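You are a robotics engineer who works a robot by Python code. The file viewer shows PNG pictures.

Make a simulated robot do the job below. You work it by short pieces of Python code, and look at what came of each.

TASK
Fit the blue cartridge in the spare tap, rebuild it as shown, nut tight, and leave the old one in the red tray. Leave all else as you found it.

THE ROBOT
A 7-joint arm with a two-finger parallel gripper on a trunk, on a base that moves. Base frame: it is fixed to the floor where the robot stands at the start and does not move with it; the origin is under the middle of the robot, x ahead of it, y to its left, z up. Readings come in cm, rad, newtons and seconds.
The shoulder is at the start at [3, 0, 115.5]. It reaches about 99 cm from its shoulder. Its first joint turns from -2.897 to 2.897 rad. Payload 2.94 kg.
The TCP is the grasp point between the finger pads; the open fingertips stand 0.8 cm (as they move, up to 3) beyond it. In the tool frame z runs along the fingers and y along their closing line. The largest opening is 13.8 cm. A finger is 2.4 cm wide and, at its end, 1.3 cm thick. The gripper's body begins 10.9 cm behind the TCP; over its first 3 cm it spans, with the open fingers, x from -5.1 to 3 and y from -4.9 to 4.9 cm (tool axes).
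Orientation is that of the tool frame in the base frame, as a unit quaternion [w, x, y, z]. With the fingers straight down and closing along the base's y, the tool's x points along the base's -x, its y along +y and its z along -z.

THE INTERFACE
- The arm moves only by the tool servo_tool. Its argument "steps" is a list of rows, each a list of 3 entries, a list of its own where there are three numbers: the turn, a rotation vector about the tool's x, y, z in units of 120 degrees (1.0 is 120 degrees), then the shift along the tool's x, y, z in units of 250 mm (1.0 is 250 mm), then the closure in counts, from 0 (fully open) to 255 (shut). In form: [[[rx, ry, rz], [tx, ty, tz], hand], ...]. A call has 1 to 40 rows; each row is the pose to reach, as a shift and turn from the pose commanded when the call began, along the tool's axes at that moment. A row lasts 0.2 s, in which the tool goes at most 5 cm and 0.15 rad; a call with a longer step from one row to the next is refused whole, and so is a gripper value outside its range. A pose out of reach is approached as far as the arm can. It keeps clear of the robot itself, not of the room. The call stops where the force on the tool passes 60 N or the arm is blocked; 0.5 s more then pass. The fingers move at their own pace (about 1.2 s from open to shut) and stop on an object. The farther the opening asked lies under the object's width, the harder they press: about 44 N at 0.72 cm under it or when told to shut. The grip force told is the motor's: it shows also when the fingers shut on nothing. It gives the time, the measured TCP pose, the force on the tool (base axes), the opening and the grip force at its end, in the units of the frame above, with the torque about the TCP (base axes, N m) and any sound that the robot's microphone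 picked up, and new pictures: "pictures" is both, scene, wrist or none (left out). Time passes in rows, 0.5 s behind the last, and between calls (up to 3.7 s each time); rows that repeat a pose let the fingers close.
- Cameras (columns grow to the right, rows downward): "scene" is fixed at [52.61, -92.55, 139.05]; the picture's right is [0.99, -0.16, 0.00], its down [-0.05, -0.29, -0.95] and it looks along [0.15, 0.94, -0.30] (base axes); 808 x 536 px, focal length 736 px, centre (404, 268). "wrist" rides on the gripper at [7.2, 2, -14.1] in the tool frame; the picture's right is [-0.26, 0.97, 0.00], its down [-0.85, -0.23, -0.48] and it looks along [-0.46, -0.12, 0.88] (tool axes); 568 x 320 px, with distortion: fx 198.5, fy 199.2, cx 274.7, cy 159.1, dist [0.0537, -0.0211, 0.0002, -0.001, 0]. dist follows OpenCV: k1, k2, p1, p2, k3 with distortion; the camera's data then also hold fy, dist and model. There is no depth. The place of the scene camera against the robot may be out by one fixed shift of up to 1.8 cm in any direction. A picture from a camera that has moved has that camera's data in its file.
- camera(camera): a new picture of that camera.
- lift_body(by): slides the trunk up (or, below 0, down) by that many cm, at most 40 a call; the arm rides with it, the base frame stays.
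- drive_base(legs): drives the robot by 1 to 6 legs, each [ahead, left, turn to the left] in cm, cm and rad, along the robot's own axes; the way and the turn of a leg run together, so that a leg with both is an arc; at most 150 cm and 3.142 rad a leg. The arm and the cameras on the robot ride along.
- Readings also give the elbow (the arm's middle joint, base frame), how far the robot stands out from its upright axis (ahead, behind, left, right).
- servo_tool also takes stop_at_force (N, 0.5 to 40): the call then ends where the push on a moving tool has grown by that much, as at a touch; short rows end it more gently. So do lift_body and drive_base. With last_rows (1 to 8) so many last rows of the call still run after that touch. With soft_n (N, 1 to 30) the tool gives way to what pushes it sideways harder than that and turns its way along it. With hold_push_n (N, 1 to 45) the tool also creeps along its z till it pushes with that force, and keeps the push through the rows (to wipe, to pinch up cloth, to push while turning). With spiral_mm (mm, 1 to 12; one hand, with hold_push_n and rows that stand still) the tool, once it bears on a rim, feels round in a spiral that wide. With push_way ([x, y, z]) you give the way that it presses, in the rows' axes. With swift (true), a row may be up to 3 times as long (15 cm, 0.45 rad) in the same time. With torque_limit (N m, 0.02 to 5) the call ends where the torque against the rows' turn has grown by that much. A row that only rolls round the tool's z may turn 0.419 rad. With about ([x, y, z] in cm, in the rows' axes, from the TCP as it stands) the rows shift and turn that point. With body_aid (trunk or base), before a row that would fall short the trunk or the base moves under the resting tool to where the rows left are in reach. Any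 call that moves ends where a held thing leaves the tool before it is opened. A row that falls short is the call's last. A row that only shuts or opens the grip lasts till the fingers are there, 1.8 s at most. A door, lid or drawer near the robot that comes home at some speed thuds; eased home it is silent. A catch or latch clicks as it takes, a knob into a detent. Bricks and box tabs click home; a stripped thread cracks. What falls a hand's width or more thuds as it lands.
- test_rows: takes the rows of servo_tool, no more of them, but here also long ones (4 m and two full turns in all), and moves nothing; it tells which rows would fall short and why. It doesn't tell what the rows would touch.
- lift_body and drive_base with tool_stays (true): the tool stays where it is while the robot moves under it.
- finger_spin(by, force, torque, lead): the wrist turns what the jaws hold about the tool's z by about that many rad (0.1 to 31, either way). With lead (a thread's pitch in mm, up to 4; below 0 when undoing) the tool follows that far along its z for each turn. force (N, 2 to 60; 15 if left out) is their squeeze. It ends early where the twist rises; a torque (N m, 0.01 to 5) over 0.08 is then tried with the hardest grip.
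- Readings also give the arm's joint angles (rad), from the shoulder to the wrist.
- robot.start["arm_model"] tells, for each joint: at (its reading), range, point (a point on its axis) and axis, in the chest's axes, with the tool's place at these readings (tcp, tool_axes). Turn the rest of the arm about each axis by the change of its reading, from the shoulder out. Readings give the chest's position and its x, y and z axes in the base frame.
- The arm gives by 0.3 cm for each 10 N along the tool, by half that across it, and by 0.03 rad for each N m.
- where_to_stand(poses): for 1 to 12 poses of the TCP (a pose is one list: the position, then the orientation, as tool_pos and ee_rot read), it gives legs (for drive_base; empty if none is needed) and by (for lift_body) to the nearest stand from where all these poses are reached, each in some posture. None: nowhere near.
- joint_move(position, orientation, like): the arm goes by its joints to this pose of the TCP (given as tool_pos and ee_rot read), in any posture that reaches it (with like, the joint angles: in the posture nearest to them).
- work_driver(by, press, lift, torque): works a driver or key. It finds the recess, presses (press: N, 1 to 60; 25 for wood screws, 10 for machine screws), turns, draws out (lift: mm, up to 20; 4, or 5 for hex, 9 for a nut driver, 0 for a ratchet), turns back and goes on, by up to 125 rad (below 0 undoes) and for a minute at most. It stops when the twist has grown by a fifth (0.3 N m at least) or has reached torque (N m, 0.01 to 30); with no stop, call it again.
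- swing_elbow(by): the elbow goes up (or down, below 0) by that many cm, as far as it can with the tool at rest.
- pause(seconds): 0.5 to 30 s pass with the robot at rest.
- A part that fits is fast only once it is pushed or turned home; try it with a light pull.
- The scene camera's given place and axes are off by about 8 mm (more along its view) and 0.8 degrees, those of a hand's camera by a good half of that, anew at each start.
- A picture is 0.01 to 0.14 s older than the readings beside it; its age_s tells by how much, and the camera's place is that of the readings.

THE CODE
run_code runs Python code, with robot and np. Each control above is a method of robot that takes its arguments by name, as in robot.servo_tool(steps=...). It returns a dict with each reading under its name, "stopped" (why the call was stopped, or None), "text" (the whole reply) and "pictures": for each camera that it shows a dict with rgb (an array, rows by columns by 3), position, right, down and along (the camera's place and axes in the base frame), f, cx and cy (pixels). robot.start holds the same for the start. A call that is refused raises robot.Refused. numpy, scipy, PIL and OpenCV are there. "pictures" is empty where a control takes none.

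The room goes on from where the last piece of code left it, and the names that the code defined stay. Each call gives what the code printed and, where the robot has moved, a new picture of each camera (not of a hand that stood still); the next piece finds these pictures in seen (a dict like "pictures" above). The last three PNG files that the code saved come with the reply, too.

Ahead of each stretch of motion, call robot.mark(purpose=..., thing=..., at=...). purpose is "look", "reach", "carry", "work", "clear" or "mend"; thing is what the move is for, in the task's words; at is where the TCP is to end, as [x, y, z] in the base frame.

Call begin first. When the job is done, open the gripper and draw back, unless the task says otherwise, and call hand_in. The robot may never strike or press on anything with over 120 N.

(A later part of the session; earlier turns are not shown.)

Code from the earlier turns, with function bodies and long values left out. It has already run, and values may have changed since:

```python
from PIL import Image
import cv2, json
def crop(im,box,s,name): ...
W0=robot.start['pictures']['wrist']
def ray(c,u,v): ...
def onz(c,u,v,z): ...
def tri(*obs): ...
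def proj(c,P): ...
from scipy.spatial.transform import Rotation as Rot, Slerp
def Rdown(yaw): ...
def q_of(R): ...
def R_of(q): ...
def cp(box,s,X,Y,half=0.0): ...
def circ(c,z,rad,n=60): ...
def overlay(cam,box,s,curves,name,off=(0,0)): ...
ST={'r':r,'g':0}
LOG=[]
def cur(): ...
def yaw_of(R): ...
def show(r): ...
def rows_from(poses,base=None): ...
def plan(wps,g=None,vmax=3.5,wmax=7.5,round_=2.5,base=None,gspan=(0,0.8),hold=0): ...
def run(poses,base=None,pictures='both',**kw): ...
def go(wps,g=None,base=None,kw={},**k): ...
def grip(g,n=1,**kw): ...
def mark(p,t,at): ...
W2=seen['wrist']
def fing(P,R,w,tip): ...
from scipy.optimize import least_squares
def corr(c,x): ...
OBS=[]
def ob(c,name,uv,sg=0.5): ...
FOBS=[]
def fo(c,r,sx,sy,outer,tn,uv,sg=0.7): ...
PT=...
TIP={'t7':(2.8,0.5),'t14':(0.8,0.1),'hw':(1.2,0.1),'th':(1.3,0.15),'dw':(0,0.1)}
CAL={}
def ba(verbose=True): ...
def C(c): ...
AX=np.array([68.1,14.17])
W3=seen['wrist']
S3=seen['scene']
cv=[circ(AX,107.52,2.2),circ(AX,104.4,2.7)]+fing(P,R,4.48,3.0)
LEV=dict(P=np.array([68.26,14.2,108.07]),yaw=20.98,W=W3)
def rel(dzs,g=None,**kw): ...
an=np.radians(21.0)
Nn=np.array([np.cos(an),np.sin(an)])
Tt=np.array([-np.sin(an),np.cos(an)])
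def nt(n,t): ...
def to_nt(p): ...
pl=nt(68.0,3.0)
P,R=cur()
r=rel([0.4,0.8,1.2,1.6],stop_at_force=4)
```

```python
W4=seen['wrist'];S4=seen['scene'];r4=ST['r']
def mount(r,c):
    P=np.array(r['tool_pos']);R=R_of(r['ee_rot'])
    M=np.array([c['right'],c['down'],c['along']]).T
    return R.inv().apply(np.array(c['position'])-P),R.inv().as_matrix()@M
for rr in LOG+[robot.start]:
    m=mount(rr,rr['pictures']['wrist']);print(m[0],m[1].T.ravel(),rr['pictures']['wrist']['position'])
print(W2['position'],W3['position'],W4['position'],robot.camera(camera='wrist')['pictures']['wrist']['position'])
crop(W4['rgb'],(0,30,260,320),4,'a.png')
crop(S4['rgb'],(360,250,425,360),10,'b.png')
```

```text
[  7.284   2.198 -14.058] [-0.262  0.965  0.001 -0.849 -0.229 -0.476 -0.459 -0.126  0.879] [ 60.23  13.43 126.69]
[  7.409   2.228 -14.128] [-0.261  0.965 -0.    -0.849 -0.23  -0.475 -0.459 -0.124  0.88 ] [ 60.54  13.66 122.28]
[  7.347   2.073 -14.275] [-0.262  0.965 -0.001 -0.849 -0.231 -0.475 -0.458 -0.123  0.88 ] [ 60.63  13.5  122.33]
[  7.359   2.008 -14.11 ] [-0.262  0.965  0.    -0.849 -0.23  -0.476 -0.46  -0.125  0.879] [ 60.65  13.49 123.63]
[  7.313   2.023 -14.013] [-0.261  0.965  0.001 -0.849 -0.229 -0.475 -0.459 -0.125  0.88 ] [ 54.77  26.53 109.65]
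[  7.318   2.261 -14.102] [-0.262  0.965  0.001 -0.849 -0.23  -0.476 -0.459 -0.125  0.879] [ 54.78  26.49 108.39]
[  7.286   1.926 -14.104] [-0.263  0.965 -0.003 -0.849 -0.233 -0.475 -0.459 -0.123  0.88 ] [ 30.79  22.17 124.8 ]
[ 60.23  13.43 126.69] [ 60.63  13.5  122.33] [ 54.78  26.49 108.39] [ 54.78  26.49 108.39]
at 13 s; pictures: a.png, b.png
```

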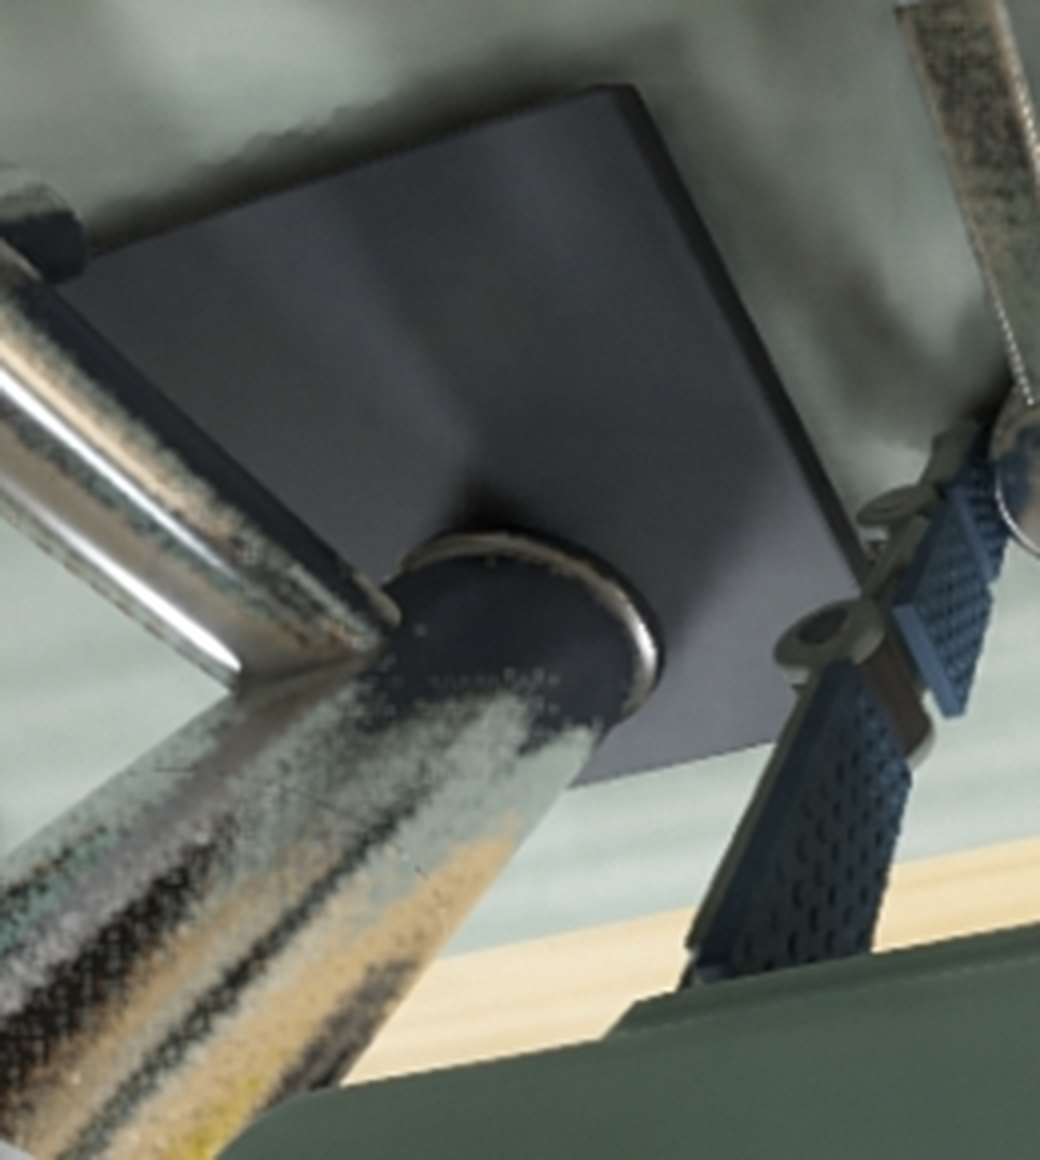

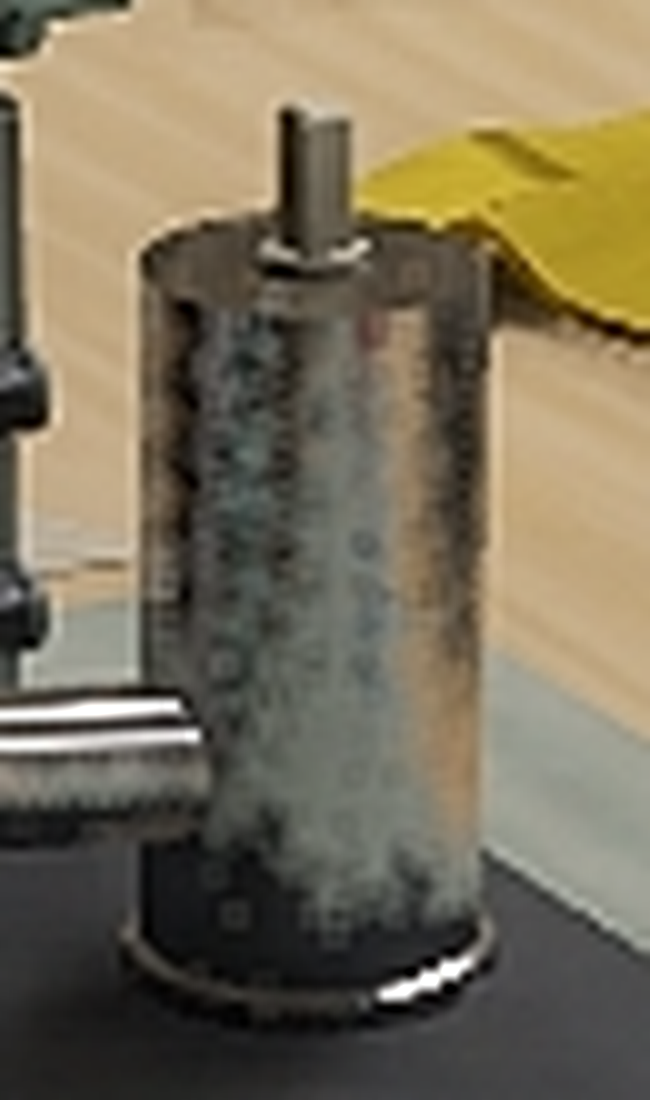

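```python
def cylhit(c,u,v,ax,rad):
    o,d=ray(c,u,v);oo=o[:2]-ax;a=d[:2]@d[:2];b=2*oo@d[:2];cc=oo@oo-rad**2
    t=(-b-np.sqrt(b*b-4*a*cc))/(2*a);return o+t*d
print('seam',cylhit(C(W4),75,30+795/4,AX,2.7),cylhit(C(W4),105,30+870/4,AX,2.7))
MT=np.array([7.33,2.10,-14.11])
MR=Rot.from_matrix(np.mean([mount(rr,rr['pictures']['wrist'])[1] for rr in LOG],axis=0))
def meas(r):
    P=np.array(r['tool_pos'],float);R=R_of(r['ee_rot'])
    c=r['pictures'].get('wrist')
    if c is not None:
        Rc=Rot.from_matrix(np.array([c['right'],c['down'],c['along']]).T)*MR.inv()
        R=Rot.concatenate([R,Rc]).mean()
        P=(P+np.array(c['position'])-R.apply(MT))/2
    return P,R
ST['E']=(np.array([62.40,27.17,94.3]),meas(r4)[1]);print(ST['E'][0],yaw_of(ST['E'][1]))
def cur(): return ST['E'][0].copy(),ST['E'][1]
def track(r,row,full=False,gain=0.3):
    P0,R0=ST['E'];Pm,Rm=meas(r)
    F=R0.inv().apply(r.get('mean force',r['wrist_force']))
    Pm=Pm-R0.apply(F*[0.015,0.015,0.03])*(np.linalg.norm(F)>2.5)
    if full or row is None: ST['E']=(Pm,Rm);return
    d=R0.apply(np.array(row[1])*25);R1=R0*Rot.from_rotvec(np.array(row[0])*np.radians(120));P1=P0+d
    e=Pm-P1;K=np.eye(3)*gain
    if r['stopped'] and np.linalg.norm(d)>1e-6:
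        u=d/np.linalg.norm(d);K=K+(1-gain)*np.outer(u,u)
    er=(R1.inv()*Rm).as_rotvec()
    gr=1.0 if (r['stopped'] and np.linalg.norm(row[0])>1e-3) else gain
    ST['E']=(P1+K@e,R1*Rot.from_rotvec(er*gr))
    print('  E',ST['E'][0],'yaw %.2f'%yaw_of(ST['E'][1]),'innov',e,np.degrees(er))
def show(r):
    ST['r']=r; LOG.append(r);R=R_of(r['ee_rot'])
    extra=[l for l in r['text'].split('\n') if not l.startswith(('clock','tool_pos','ee_rot','wrist_force','moment','gripper_','joint angles','elbow','trunk travel','robot x','stands out','chest','joints allow'))]
    print('t',r['clock'],'pos',r['tool_pos'],'yaw %.2f'%yaw_of(R),'zax',R.apply([0,0,1]),'Ftool',R.inv().apply(r['wrist_force']),'Mtool',R.inv().apply(r['moment']),'w',r['gripper_width'],r['gripper_force'],'q7',r['joint angles'][-1],extra)
    return r
def call(rows,**kw):
    r=robot.servo_tool(steps=rows,pictures='both',**kw);ST['g']=rows[-1][2];show(r)
    track(r,rows[-1],full=any(k in kw for k in('soft_n','hold_push_n','spiral_mm')));return r
def run(poses,base=None,**kw): return call(rows_from(poses,base),**kw)
def grip(g,n=1,**kw): return call([[[0,0,0],[0,0,0],int(g)]]*n,**kw)
def rel(dzs,g=None,**kw):
    g=ST['g'] if g is None else g
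    rows=[]
    for d in dzs:
        d=[0,0,d] if np.isscalar(d) else list(d)
        rows.append([[0,0,float(d[3]/120) if len(d)>3 else 0],[float(x)/25 for x in d[:3]],int(g)])
    return call(rows,**kw)
def gw(w): return int(round(np.interp(w,[0,5.71,7.06,13.82],[255,150,125,0])))
def camfix(c):
    """wrist camera placed from the tracked pose, with calibration"""
    P,R=ST['E'];d=dict(c);d['position']=P+R.apply(MT);d['right'],d['down'],d['along']=(R*MR).as_matrix().T
    return d
LEV['P']=np.array([68.225,14.22,108.1]);LEV['park']=cur()[0];LEV['parkR']=cur()[1]
mark('clear','tap lever',[*LEV['park'][:2],99])
r=grip(gw(6.4))
P,R=cur()
mark('reach','tap cover',[*AX,104.4])
r=go([([P[0],P[1],112.0],21),([*AX,112.0],21),([*AX,104.4],21)],g=gw(7.4),round_=4.0,gspan=(0.2,0.6))
```

```text
seam [65.816 15.609 99.402] [67.482 16.798 99.333]
[62.4  27.17 94.3 ] 20.96582771169657
t 13.2 pos [62.44, 27.05, 94.29] yaw 20.98 zax [ 0.001  0.004 -1.   ] Ftool [-0.343  0.617  0.203] Mtool [ 0.037 -0.039 -0.01 ] w 6.4 0.1 q7 0.466 ['mean force: [0.13, -0.19, 0.16]']
  E [62.407 27.157 94.296] yaw 20.97 innov [ 0.023 -0.045 -0.013] [0.001 0.004 0.002]
t 16.2 pos [68.17, 14.26, 104.32] yaw 20.98 zax [-0.004  0.001 -1.   ] Ftool [ 0.209  0.295 -0.198] Mtool [-0.008 -0.035 -0.   ] w 7.35 0.1 q7 0.251 []
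  E [ 68.128  14.195 104.383] yaw 21.00 innov [ 0.094  0.084 -0.057] [-0.196  0.136  0.012]
at 16 s; pictures: scene, wrist
```

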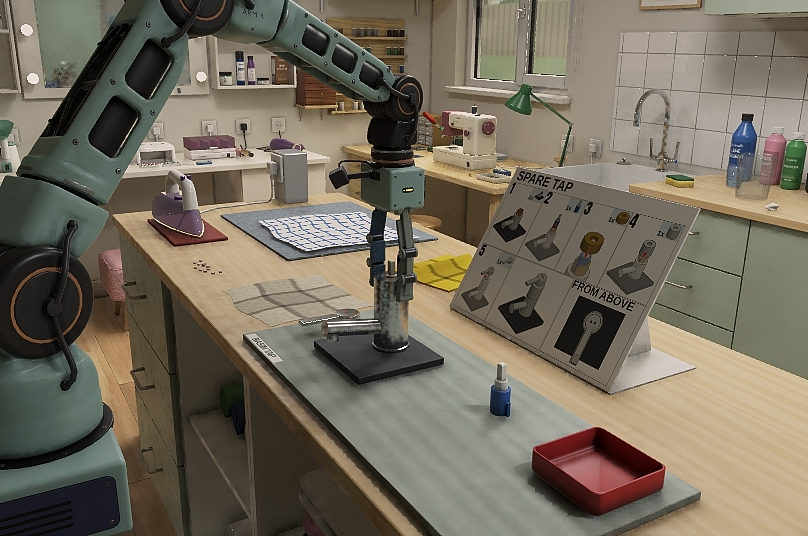

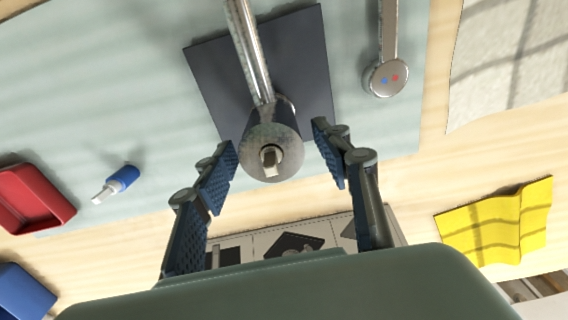

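```python
W5=camfix(seen['wrist']);S5=seen['scene'];E5=cur()
def sq(c,z,h,yaw,n=8,h2=None):
    h2=h if h2 is None else h2
    R=Rot.from_euler('z',yaw,degrees=True);cs=np.array([[h,h2],[-h,h2],[-h,-h2],[h,-h2],[h,h2]])
    p=np.concatenate([np.linspace(cs[i],cs[i+1],n) for i in range(4)])
    return R.apply(np.c_[p,np.zeros(len(p))])+[c[0],c[1],z]
overlay(C(W5),(220,105,330,200),10,[circ(AX,104.4,2.7),sq(AX,106.7,0.45,21),circ(AX,104.4,0.9)],'a.png')
r=grip(255,3)
COV=dict(P=cur()[0],F=r.get('mean force'),W=r['pictures']['wrist'])
mark('work','tap cover',[*AX,106])
r=rel([-0.3,-0.7,-1.1,-1.5],stop_at_force=38)
crop(r['pictures']['scene']['rgb'],(300,200,460,400),5,'b.png')
```

```text
t 17.6 pos [68.21, 14.29, 104.31] yaw 20.98 zax [ 0.    -0.002 -1.   ] Ftool [-1.209 -2.712  0.405] Mtool [-0.043 -0.027  0.04 ] w 5.49 43.0 q7 0.251 ['mean force: [0.67, -1.52, 0.04]']
  E [ 68.158  14.202 104.366] yaw 21.00 innov [ 0.099  0.024 -0.057] [ 0.111  0.033 -0.002]
t 18.9 pos [68.13, 14.2, 105.74] yaw 21.09 zax [ 0.001 -0.004 -1.   ] Ftool [-2.211 -1.491  1.204] Mtool [ 0.02  -0.025 -0.03 ] w 5.49 43.5 q7 0.257 ['heard: pop']
  E [ 68.151  14.213 105.853] yaw 21.02 innov [-0.028  0.037 -0.044] [ 0.178 -0.013 -0.09 ]
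at 19 s; pictures: scene, wrist, a.png, b.png
```

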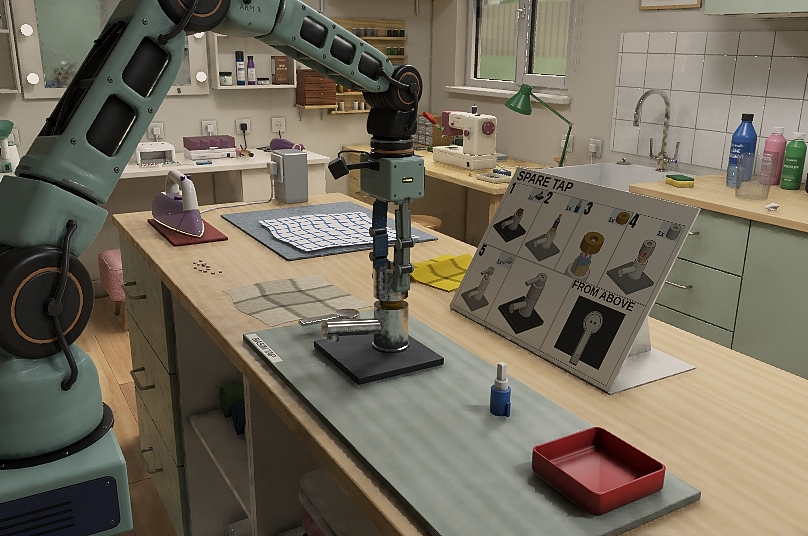

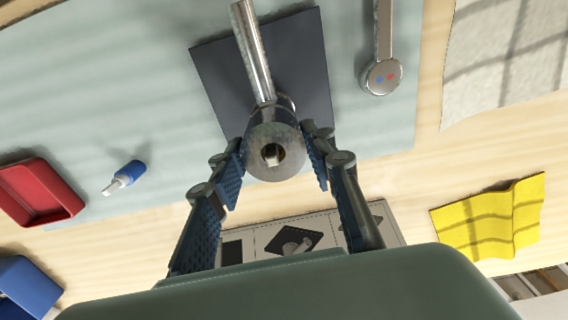

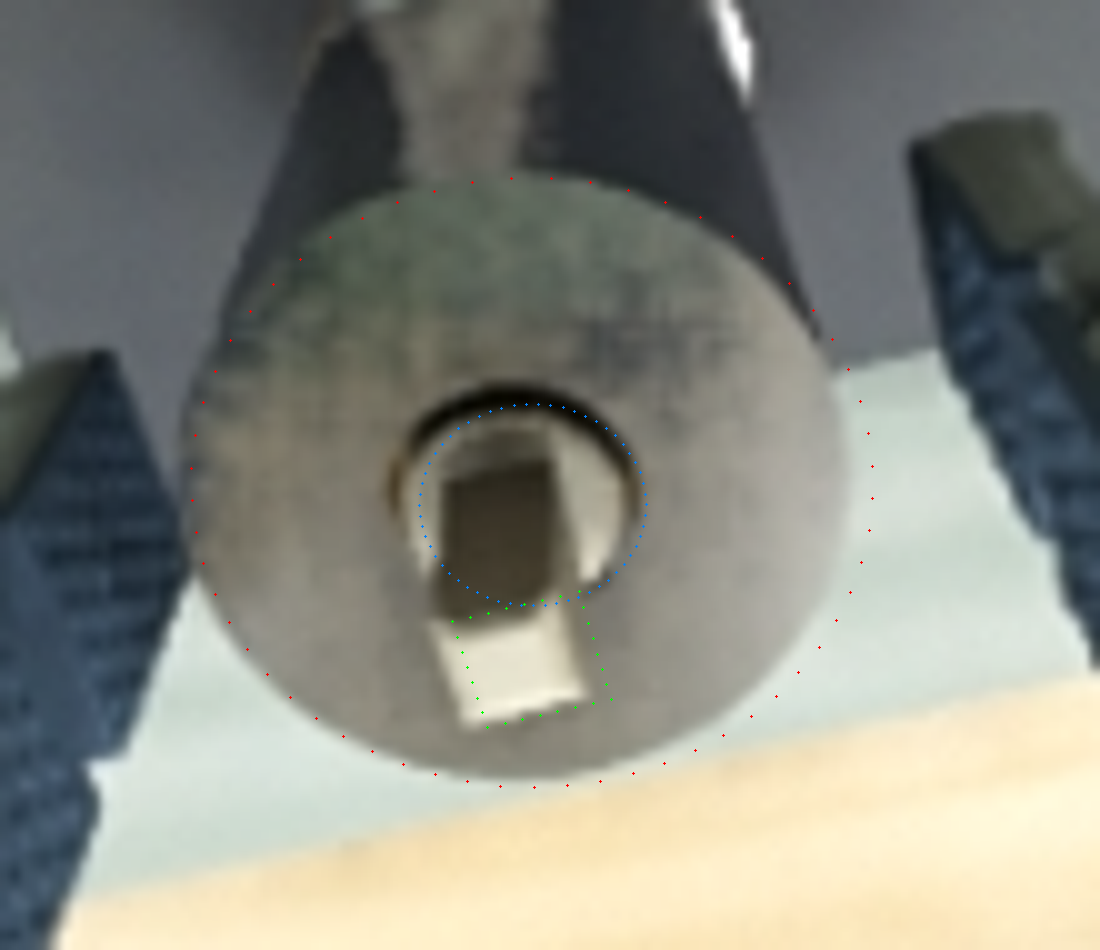

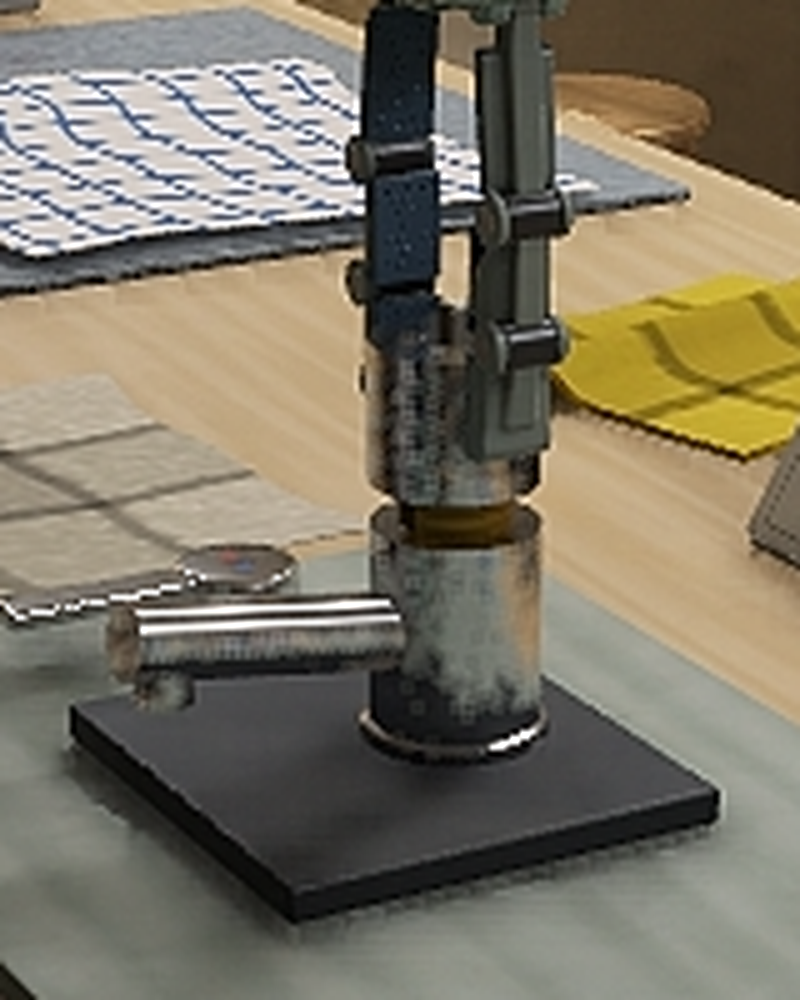

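```python
W6=camfix(seen['wrist']);S6=seen['scene']
def side(ims,box,s,name):
    out=[]
    for im in ims:
        a=Image.fromarray(im).crop(box); out.append(np.array(a.resize((int(a.width*s),int(a.height*s)),Image.BICUBIC)))
    Image.fromarray(np.hstack(out)).save(name)
side([COV['W']['rgb'],W6['rgb']],(225,90,325,200),8,'a.png')
side([LOG[-2]['pictures']['scene']['rgb'],S6['rgb']],(360,240,425,330),10,'b.png')
```

```text
at 19 s; pictures: a.png, b.png
```

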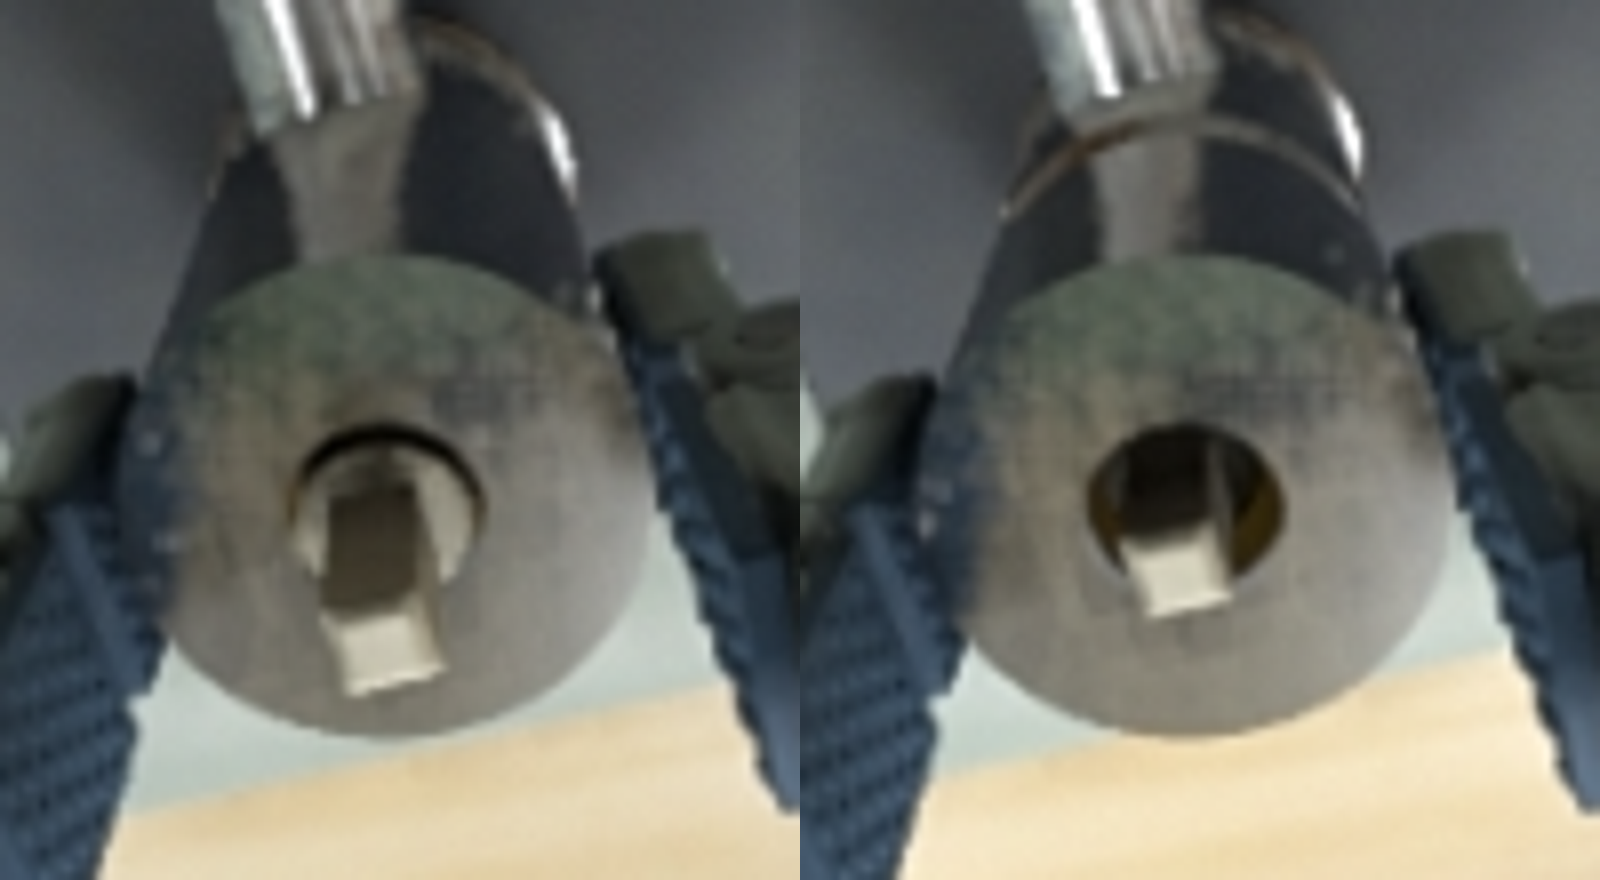

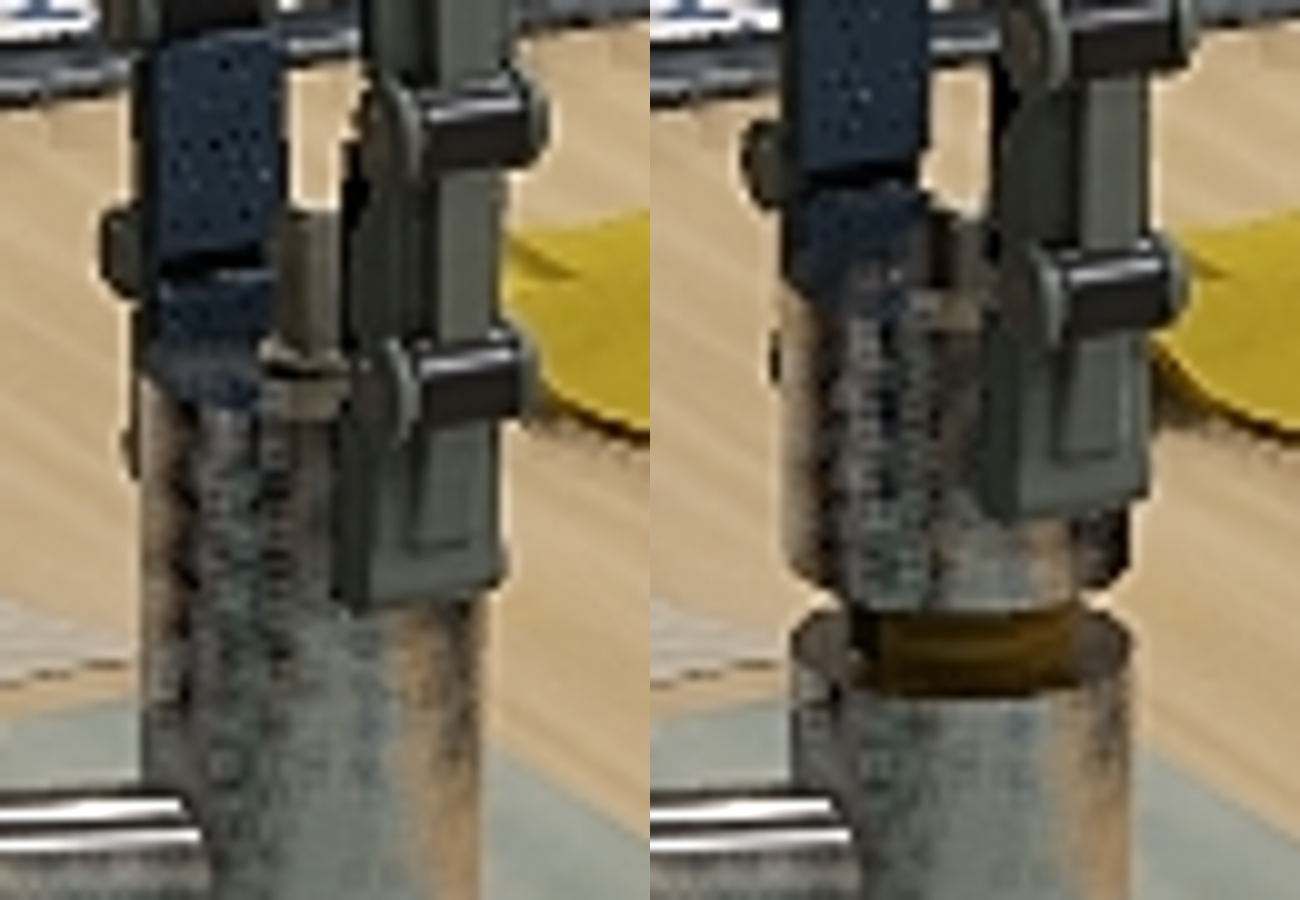

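```python
pc=nt(68.0,-25.5)
P,R=cur()
mark('carry','tap cover',[*pc,96.1])
r=go([([P[0]+0.03,P[1],115.0],21),([*pc,114.5],21),([*pc,97.0],21)],round_=2.6,vmax=3.2)
r=rel([0.4,0.8,1.2,1.6],stop_at_force=4)
crop(r['pictures']['scene']['rgb'],(360,240,425,330),10,'a.png')
crop(r['pictures']['wrist']['rgb'],(340,0,568,320),4,'b.png')
```

```text
t 22.4 pos [72.52, 0.74, 97.05] yaw 20.98 zax [-0.002 -0.    -1.   ] Ftool [0.072 1.206 0.401] Mtool [-0.017 -0.039 -0.   ] w 5.49 43.1 q7 -0.056 []
  E [72.614  0.591 97.024] yaw 21.01 innov [-0.027  0.095  0.081] [-0.041  0.051 -0.028]
t 23.9 pos [72.61, 0.61, 95.87] yaw 21.09 zax [-0.002 -0.002 -1.   ] Ftool [-1.062 -0.303 -0.102] Mtool [0.028 0.011 0.01 ] w 5.49 43.6 q7 -0.061 ["stopped in row 4: the force on the tool changed by as much as was asked; the commanded pose now lies on the row's line, as far along as the tool got"]
  E [72.625  0.6   95.93 ] yaw 21.05 innov [0.04  0.029 0.506] [ 0.015  0.064 -0.149]
at 24 s; pictures: scene, wrist, a.png, b.png
```

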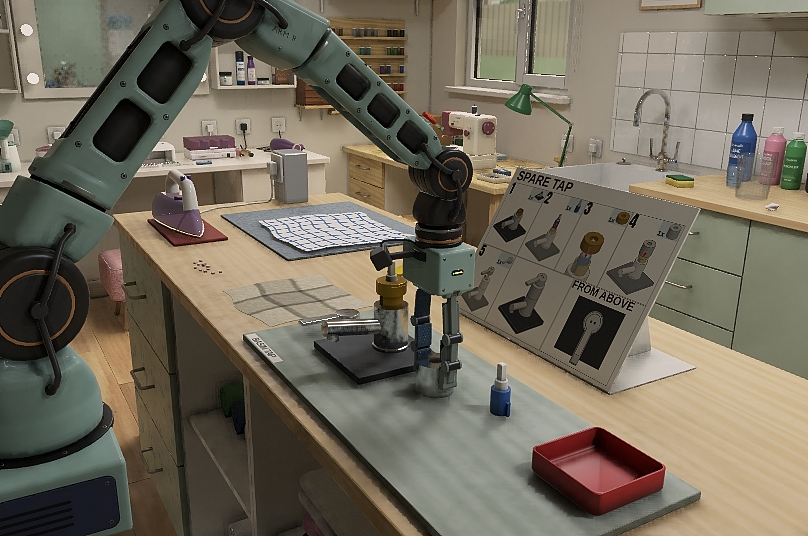

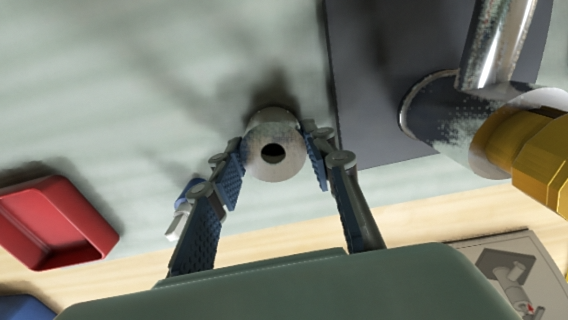

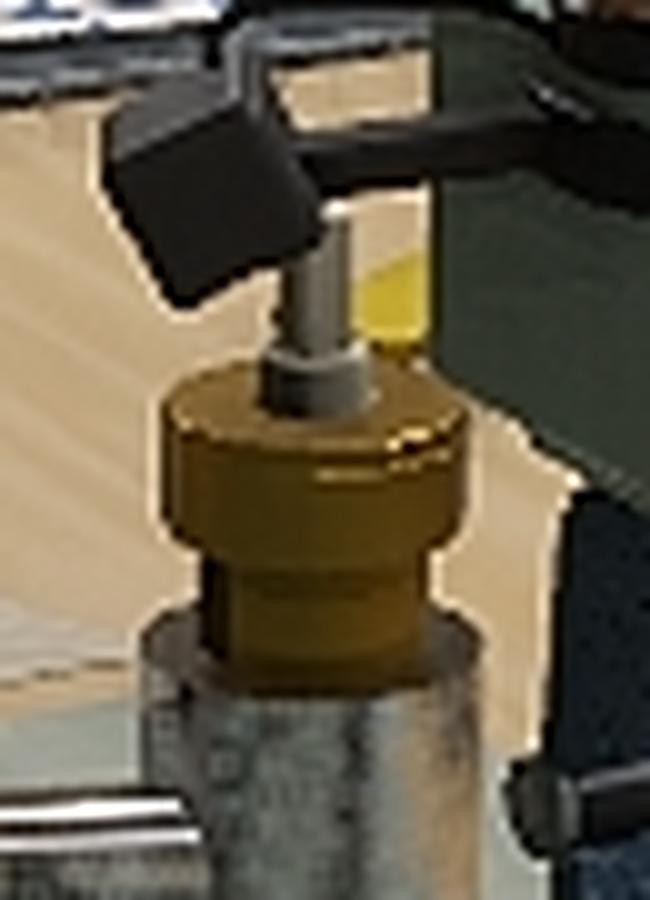

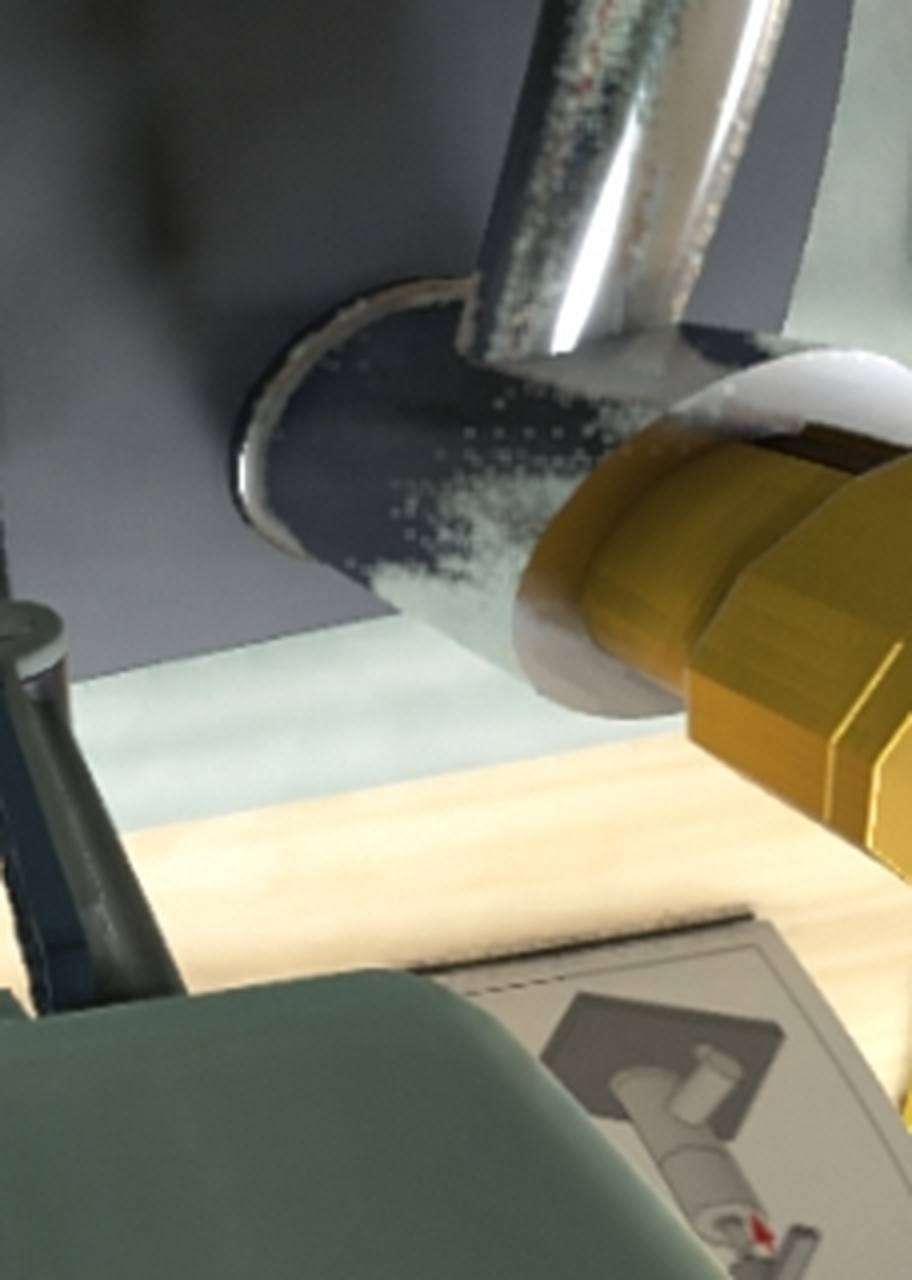

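```python
W7=camfix(seen['wrist']);S7=seen['scene'];E7=cur()
COV['park']=cur()[0];COV['parkR']=cur()[1]
# more data for the camera fit
b=(200,90);ob(W3,'blue',cp(b,8,527,504),.4);ob(W3,'red',cp(b,8,637,479),.4)
ob(W4,'A',cp((0,30),4,608,88),1.0)
rr={'tool_pos':list(E5[0]),'ee_rot':q_of(E5[1]),'gripper_width':7.35}
crop(W5['rgb'],(170,0,350,180),6,'c.png')
AX=nt(68.70,-11.19);print(AX)
cv=[circ(AX,99.25,2.7,90),circ(AX,99.25,1.8,90),circ(AX,101.2,2.4,90),circ(AX,103.45,2.4,90),circ(AX,92.42,3.0,90),sq(AX,106.7,0.45,21)]
overlay(C(W7),(380,40,568,240),6,cv,'a.png')
overlay(C(S7),(360,250,425,360),10,cv,'b.png')
```

```text
[68.147 14.173]
at 24 s; pictures: c.png, a.png, b.png
```

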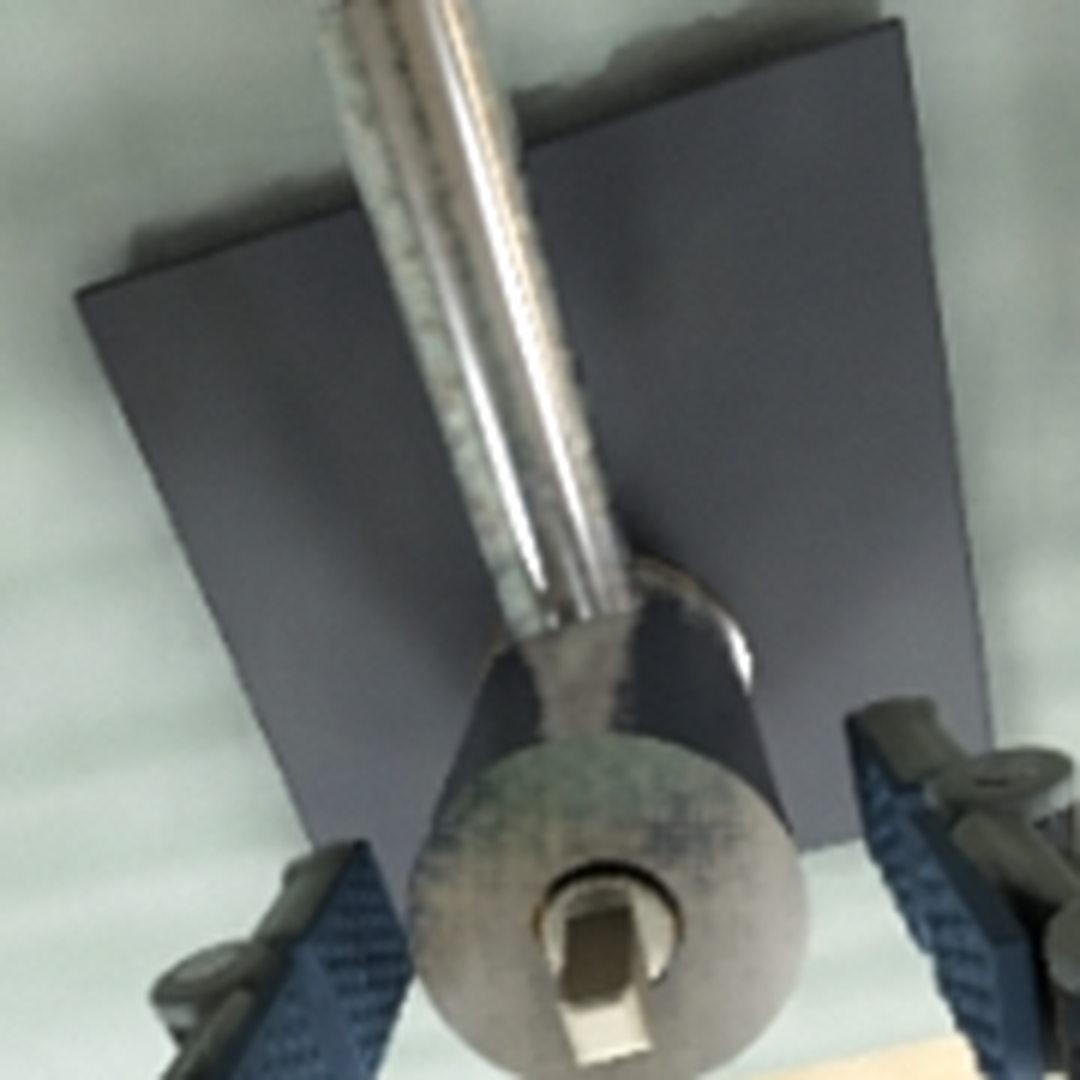

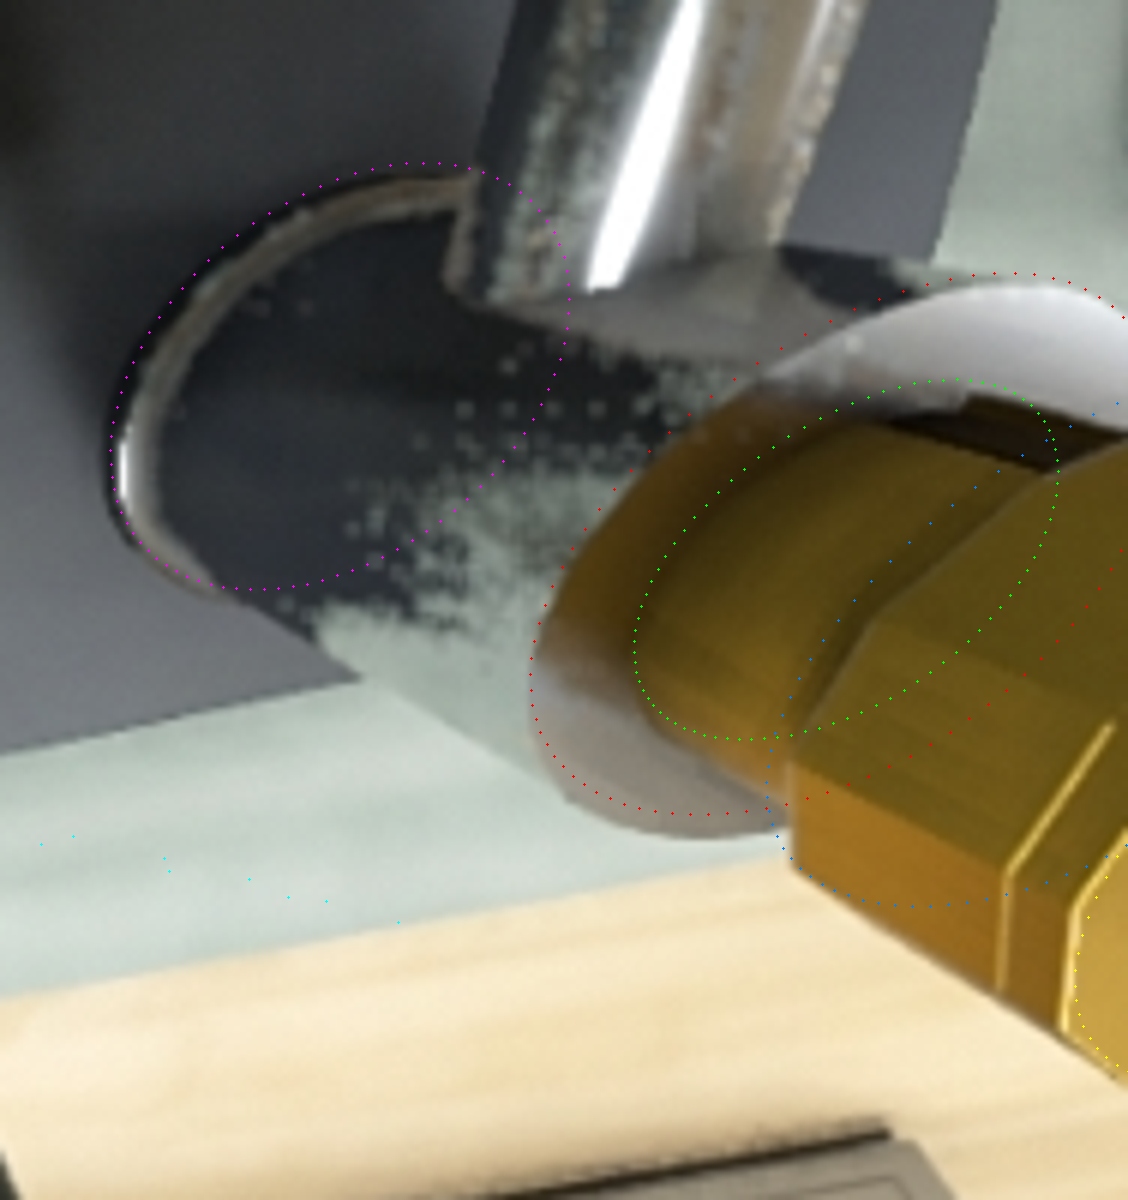

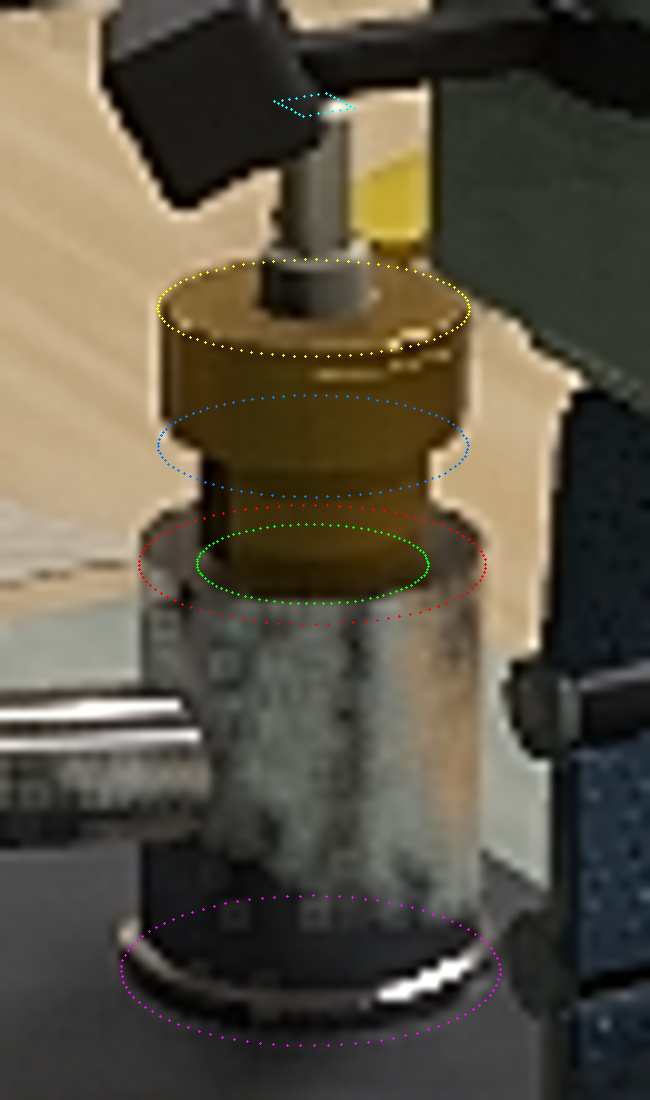

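```python
b=(170,0);ob(W5,'A',cp(b,6,903,20),.5);ob(W5,'B',cp(b,6,77,296),.5)
b=(220,105)
for sx,sy,XY in [(1,-1,(112,350)),(-1,-1,(192,568)),(1,1,(905,150)),(-1,1,(945,372))]: fo(W5,rr,sx,sy,0,'t7',cp(b,10,*XY))
CIRC=[]
def edgepts(cam,curve,win=2.5):
    im=cv2.GaussianBlur(cam['rgb'].astype(np.float32),(0,0),0.6);p=proj(C(cam),curve);out=[]
    from scipy.ndimage import map_coordinates
    for i in range(len(p)):
        t=p[min(i+1,len(p)-1)]-p[max(i-1,0)];t/=np.linalg.norm(t);n=np.array([t[1],-t[0]])
        s=np.arange(-win,win+.01,0.1);q=p[i]+s[:,None]*n-0.5
        v=np.array([map_coordinates(im[...,k],[q[:,1],q[:,0]],order=3,prefilter=True) for k in range(3)])
        g=np.linalg.norm(np.gradient(v,axis=1),axis=0)*10;j=g.argmax()
        if 0<j<len(s)-1 and g[j]>18: out.append(p[i]+s[j]*n)
    return np.array(out)
e5=edgepts(W5,circ(AX-Tt*0.12,104.4,2.67,50),2.0)
for p in e5: CIRC.append((W5,'ztop',p))
for XY in [(1020,286),(920,303),(850,335),(760,385),(680,445),(600,525),(545,615),(530,700),(560,790),(690,838),(770,828),(1100,302)]: CIRC.append((W7,'zsh',np.array(cp((380,40),6,*XY))))
SIL=[(W7,cp((380,40),6,*XY)) for XY in [(780,244),(900,261),(245,603),(360,680),(530,775)]]+[(W4,cp((0,30),4,*XY)) for XY in [(570,790),(440,960),(340,1085),(230,692),(10,855)]]+[(S7,cp((360,250),10,*XY)) for XY in [(140,600),(484,600),(140,880),(481,880)]]+[(S4,cp((360,250),10,*XY)) for XY in [(138,300),(489,300)]]
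TIP.update(an=(68.7,0.5),at=(-11.19,0.03),rad=(2.72,0.05),ztop=(104.4,0.3),zsh=(99.3,0.3))
def ba2():
    names=list(PT);tn=list(TIP)
    views=[]
    for c in [o[0] for o in OBS]+[o[0] for o in CIRC]:
        if 'dist' in c and not any(c is v for v in views): views.append(c)
    vi=lambda c:[i for i,v in enumerate(views) if v is c][0]
    k0=12+3*len(names)+len(tn)
    def unpack(x):
        return x[:6],x[6:12],{n:x[12+3*i:15+3*i] for i,n in enumerate(names)},{n:x[12+3*len(names)+i] for i,n in enumerate(tn)},x[k0:].reshape(-1,6)
    def res(x):
        xw,xs,pt,tp,dv=unpack(x);out=[]
        cache={}
        def cc(c,own=True):
            k=(id(c),own)
            if k not in cache: cache[k]=corr(c,(xw+(dv[vi(c)] if own else 0)) if 'dist' in c else xs)
            return cache[k]
        for c,n,u,v,sg in OBS: out+=list((proj(cc(c),pt[n])[0]-[u,v])/sg)
        for c,P,R,w,sx,sy,o,t,uv,sg in FOBS:
            c2=cc(c,False)
            if 'dist' in c:
                R=Rot.from_matrix(np.array([c['right'],c['down'],c['along']]).T)*MR.inv();P=c['position']-R.apply(MT)
            out+=list((proj(c2,P+R.apply([sx*tp['hw'],sy*(w/2+tp['dw']+o*tp['th']),tp[t]]))[0]-uv)/sg)
        ax=nt(tp['an'],tp['at'])
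        for c,zn,p in CIRC: out.append((np.linalg.norm(onz(cc(c),*p,tp[zn])[:2]-ax)-tp['rad'])/0.06)
        for c,p in SIL:
            o,d=ray(cc(c),*p);d=d[:2]/np.linalg.norm(d[:2]);v=ax-o[:2];out.append((abs(d[0]*v[1]-d[1]*v[0])-tp['rad'])/0.05)
        out+=list(((pt['red']+pt['blue'])[:2]/2-ax)/0.02)
        out+=list(xw[:3]/0.3)+list(xw[3:]/0.006)+list(xs[:3]/1.0)+list(xs[3:]/0.01)
        out+=[(tp[n]-TIP[n][0])/TIP[n][1] for n in tn]
        out+=[(pt[n][2]-pt['A'][2])/0.02 for n in 'BCD']+[(pt['red'][2]-pt['blue'][2])/0.02]
        for c,d in zip(views,dv): out+=list(d[:3]/(0.2 if c is W0 else 0.07))+list(d[3:]/0.002)
        return np.array(out)
    x0=np.r_[CAL['xw'],CAL['xs'],np.concatenate([CAL['pt'][n] for n in names]),[TIP[n][0] for n in tn],np.zeros(6*len(views))]
    s=least_squares(res,x0,loss='soft_l1',f_scale=1.5,x_scale='jac',max_nfev=30)
    xw,xs,pt,tp,dv=unpack(s.x);CAL.update(xw=xw,xs=xs,pt=pt,tp=tp)
    sd=np.sqrt(np.diag(np.linalg.inv(s.jac.T@s.jac)));sw,ss,sp,st,_=unpack(sd)
    print('wrist',xw[:3],np.degrees(xw[3:]),sw[:3]);print('scene',xs[:3],np.degrees(xs[3:]));print({k:(round(float(v),3),round(float(st[k]),3)) for k,v in tp.items()})
    for n in names: print(n,pt[n],sp[n])
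    print(dv[:,:3]);print(np.round(res(s.x)[:2*(len(OBS)+len(FOBS))+len(CIRC)+len(SIL)],1))
ba2()
```

```text
wrist [0.007 0.287 0.056] [ 0.042  0.103 -0.088] [0.075 0.07  0.115]
scene [ 0.132  0.57  -0.396] [ 0.304  0.064 -0.495]
{'t7': (2.845, 0.112), 't14': (0.811, 0.09), 'hw': (1.174, 0.021), 'th': (1.234, 0.121), 'dw': (0.033, 0.033), 'an': (68.741, 0.051), 'at': (-11.196, 0.026), 'rad': (2.729, 0.013), 'ztop': (104.252, 0.137), 'zsh': (99.558, 0.147)}
A [56.185 18.011 92.369] [0.066 0.07  0.126]
B [61.93   3.353 92.371] [0.073 0.087 0.126]
C [75.647  8.657 92.37 ] [0.096 0.104 0.127]
D [69.89  23.433 92.37 ] [0.163 0.144 0.127]
blue [ 68.396  13.619 107.506] [0.051 0.038 0.115]
red [ 67.968  14.746 107.505] [0.051 0.038 0.115]
[[-0.016  0.126 -0.073]
 [ 0.003 -0.046  0.005]
 [-0.021  0.051  0.006]
 [ 0.019 -0.025 -0.004]
 [-0.067  0.002 -0.001]
 [ 0.094  0.024  0.011]
 [ 0.034 -0.054 -0.012]]
[ 0.3 -0.2 -0.6  0.1  0.5 -0.2  0.   0.8 -0.8  0.2  0.7 -0.6  0.2 -0.
 -0.  -0.6  0.3 -0.3 -0.4  0.1  0.1 -0.4 -0.   0.6 -0.2 -0.4  0.2 -0.
 -0.3  0.4  0.4 -0.2  0.2  0.3 -0.2  0.2  0.3 -0.4 -0.   0.3 -0.1 -0.2
  0.2  0.2  0.5  0.4 -0.6  0.1 -0.3  0.1  0.2 -0.3 -0.4 -0.2 -0.5  0.4
 -0.6  0.4 -0.2  0.9 -0.7 -0.5 -0.7 -0.3  0.2  0.1 -0.4  0.3  0.4 -0.
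  0.   0.2  1.2  0.3 -0.5  0.1 -0.1 -0.4  0.9 -0.7 -0.2 -0.9  0.4  1.4
  0.2  0.1  0.5  0.1 -0.  -0.2  0.  -0.  -0.1 -0.1 -0.1  0.1 -0.2 -0.1
 -0.3 -0.2  0.1 -0.2  0.2  0.2  0.1 -0.   0.2  0.2 -0.6  0.1  0.3 -0.6
  1.   0.1  0.6 -0.4 -0.1 -0.2 -0.1 -0.  -0.2 -0.2  0.1 -0.1  0.2  0.3
  0.1 -0.7 -0.7 -0.5  0.2  0.5 -0.1  0.4 -0.  -0.9  0.4  0.2  0.5  0.1
  1.6  0.1  1.4  0.9 -0.7  0.4  0.2 -0.8 -0.6 -0.4 -0.6 -0.5 -0.1]
at 24 s; pictures: none, as the robot has not moved
```

```python
AX=nt(68.74,-11.195)
mark('clear','tap cover',[*COV['park'][:2],101])
r=grip(gw(7.0))
P,R=cur()
mark('reach','nut',[*AX,104.7])
r=go([([P[0],P[1],112.0],21),([*AX,112.0],21),([*AX,104.7],21)],g=gw(6.4),round_=4.0,gspan=(0.35,0.7))
W8=camfix(r['pictures']['wrist'])
cv=[circ(AX,103.5,2.4,90),circ(AX,101.5,2.4,90),sq(AX,106.7,0.45,21)]
overlay(C(W8),(220,95,330,200),10,cv,'a.png')
overlay(C(r['pictures']['scene']),(360,250,425,360),10,cv,'b.png')
```

```text
t 24.4 pos [72.61, 0.61, 95.87] yaw 21.09 zax [-0.002 -0.002 -1.   ] Ftool [0.652 0.253 0.401] Mtool [ 0.009  0.004 -0.01 ] w 6.97 0.0 q7 -0.061 ['mean force: [-0.14, -0.05, -0.16]']
  E [72.633  0.606 95.928] yaw 21.08 innov [ 0.027  0.019 -0.005] [ 0.014  0.05  -0.103]
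t 27.2 pos [68.01, 14.2, 104.68] yaw 20.98 zax [ 0.002  0.    -1.   ] Ftool [-0.028  0.632 -0.   ] Mtool [ 0.013 -0.006 -0.02 ] w 6.4 0.1 q7 0.262 []
  E [ 68.145  14.184 104.665] yaw 21.03 innov [-0.137  0.006 -0.118] [ 0.033 -0.178 -0.093]
at 27 s; pictures: scene, wrist, a.png, b.png
```

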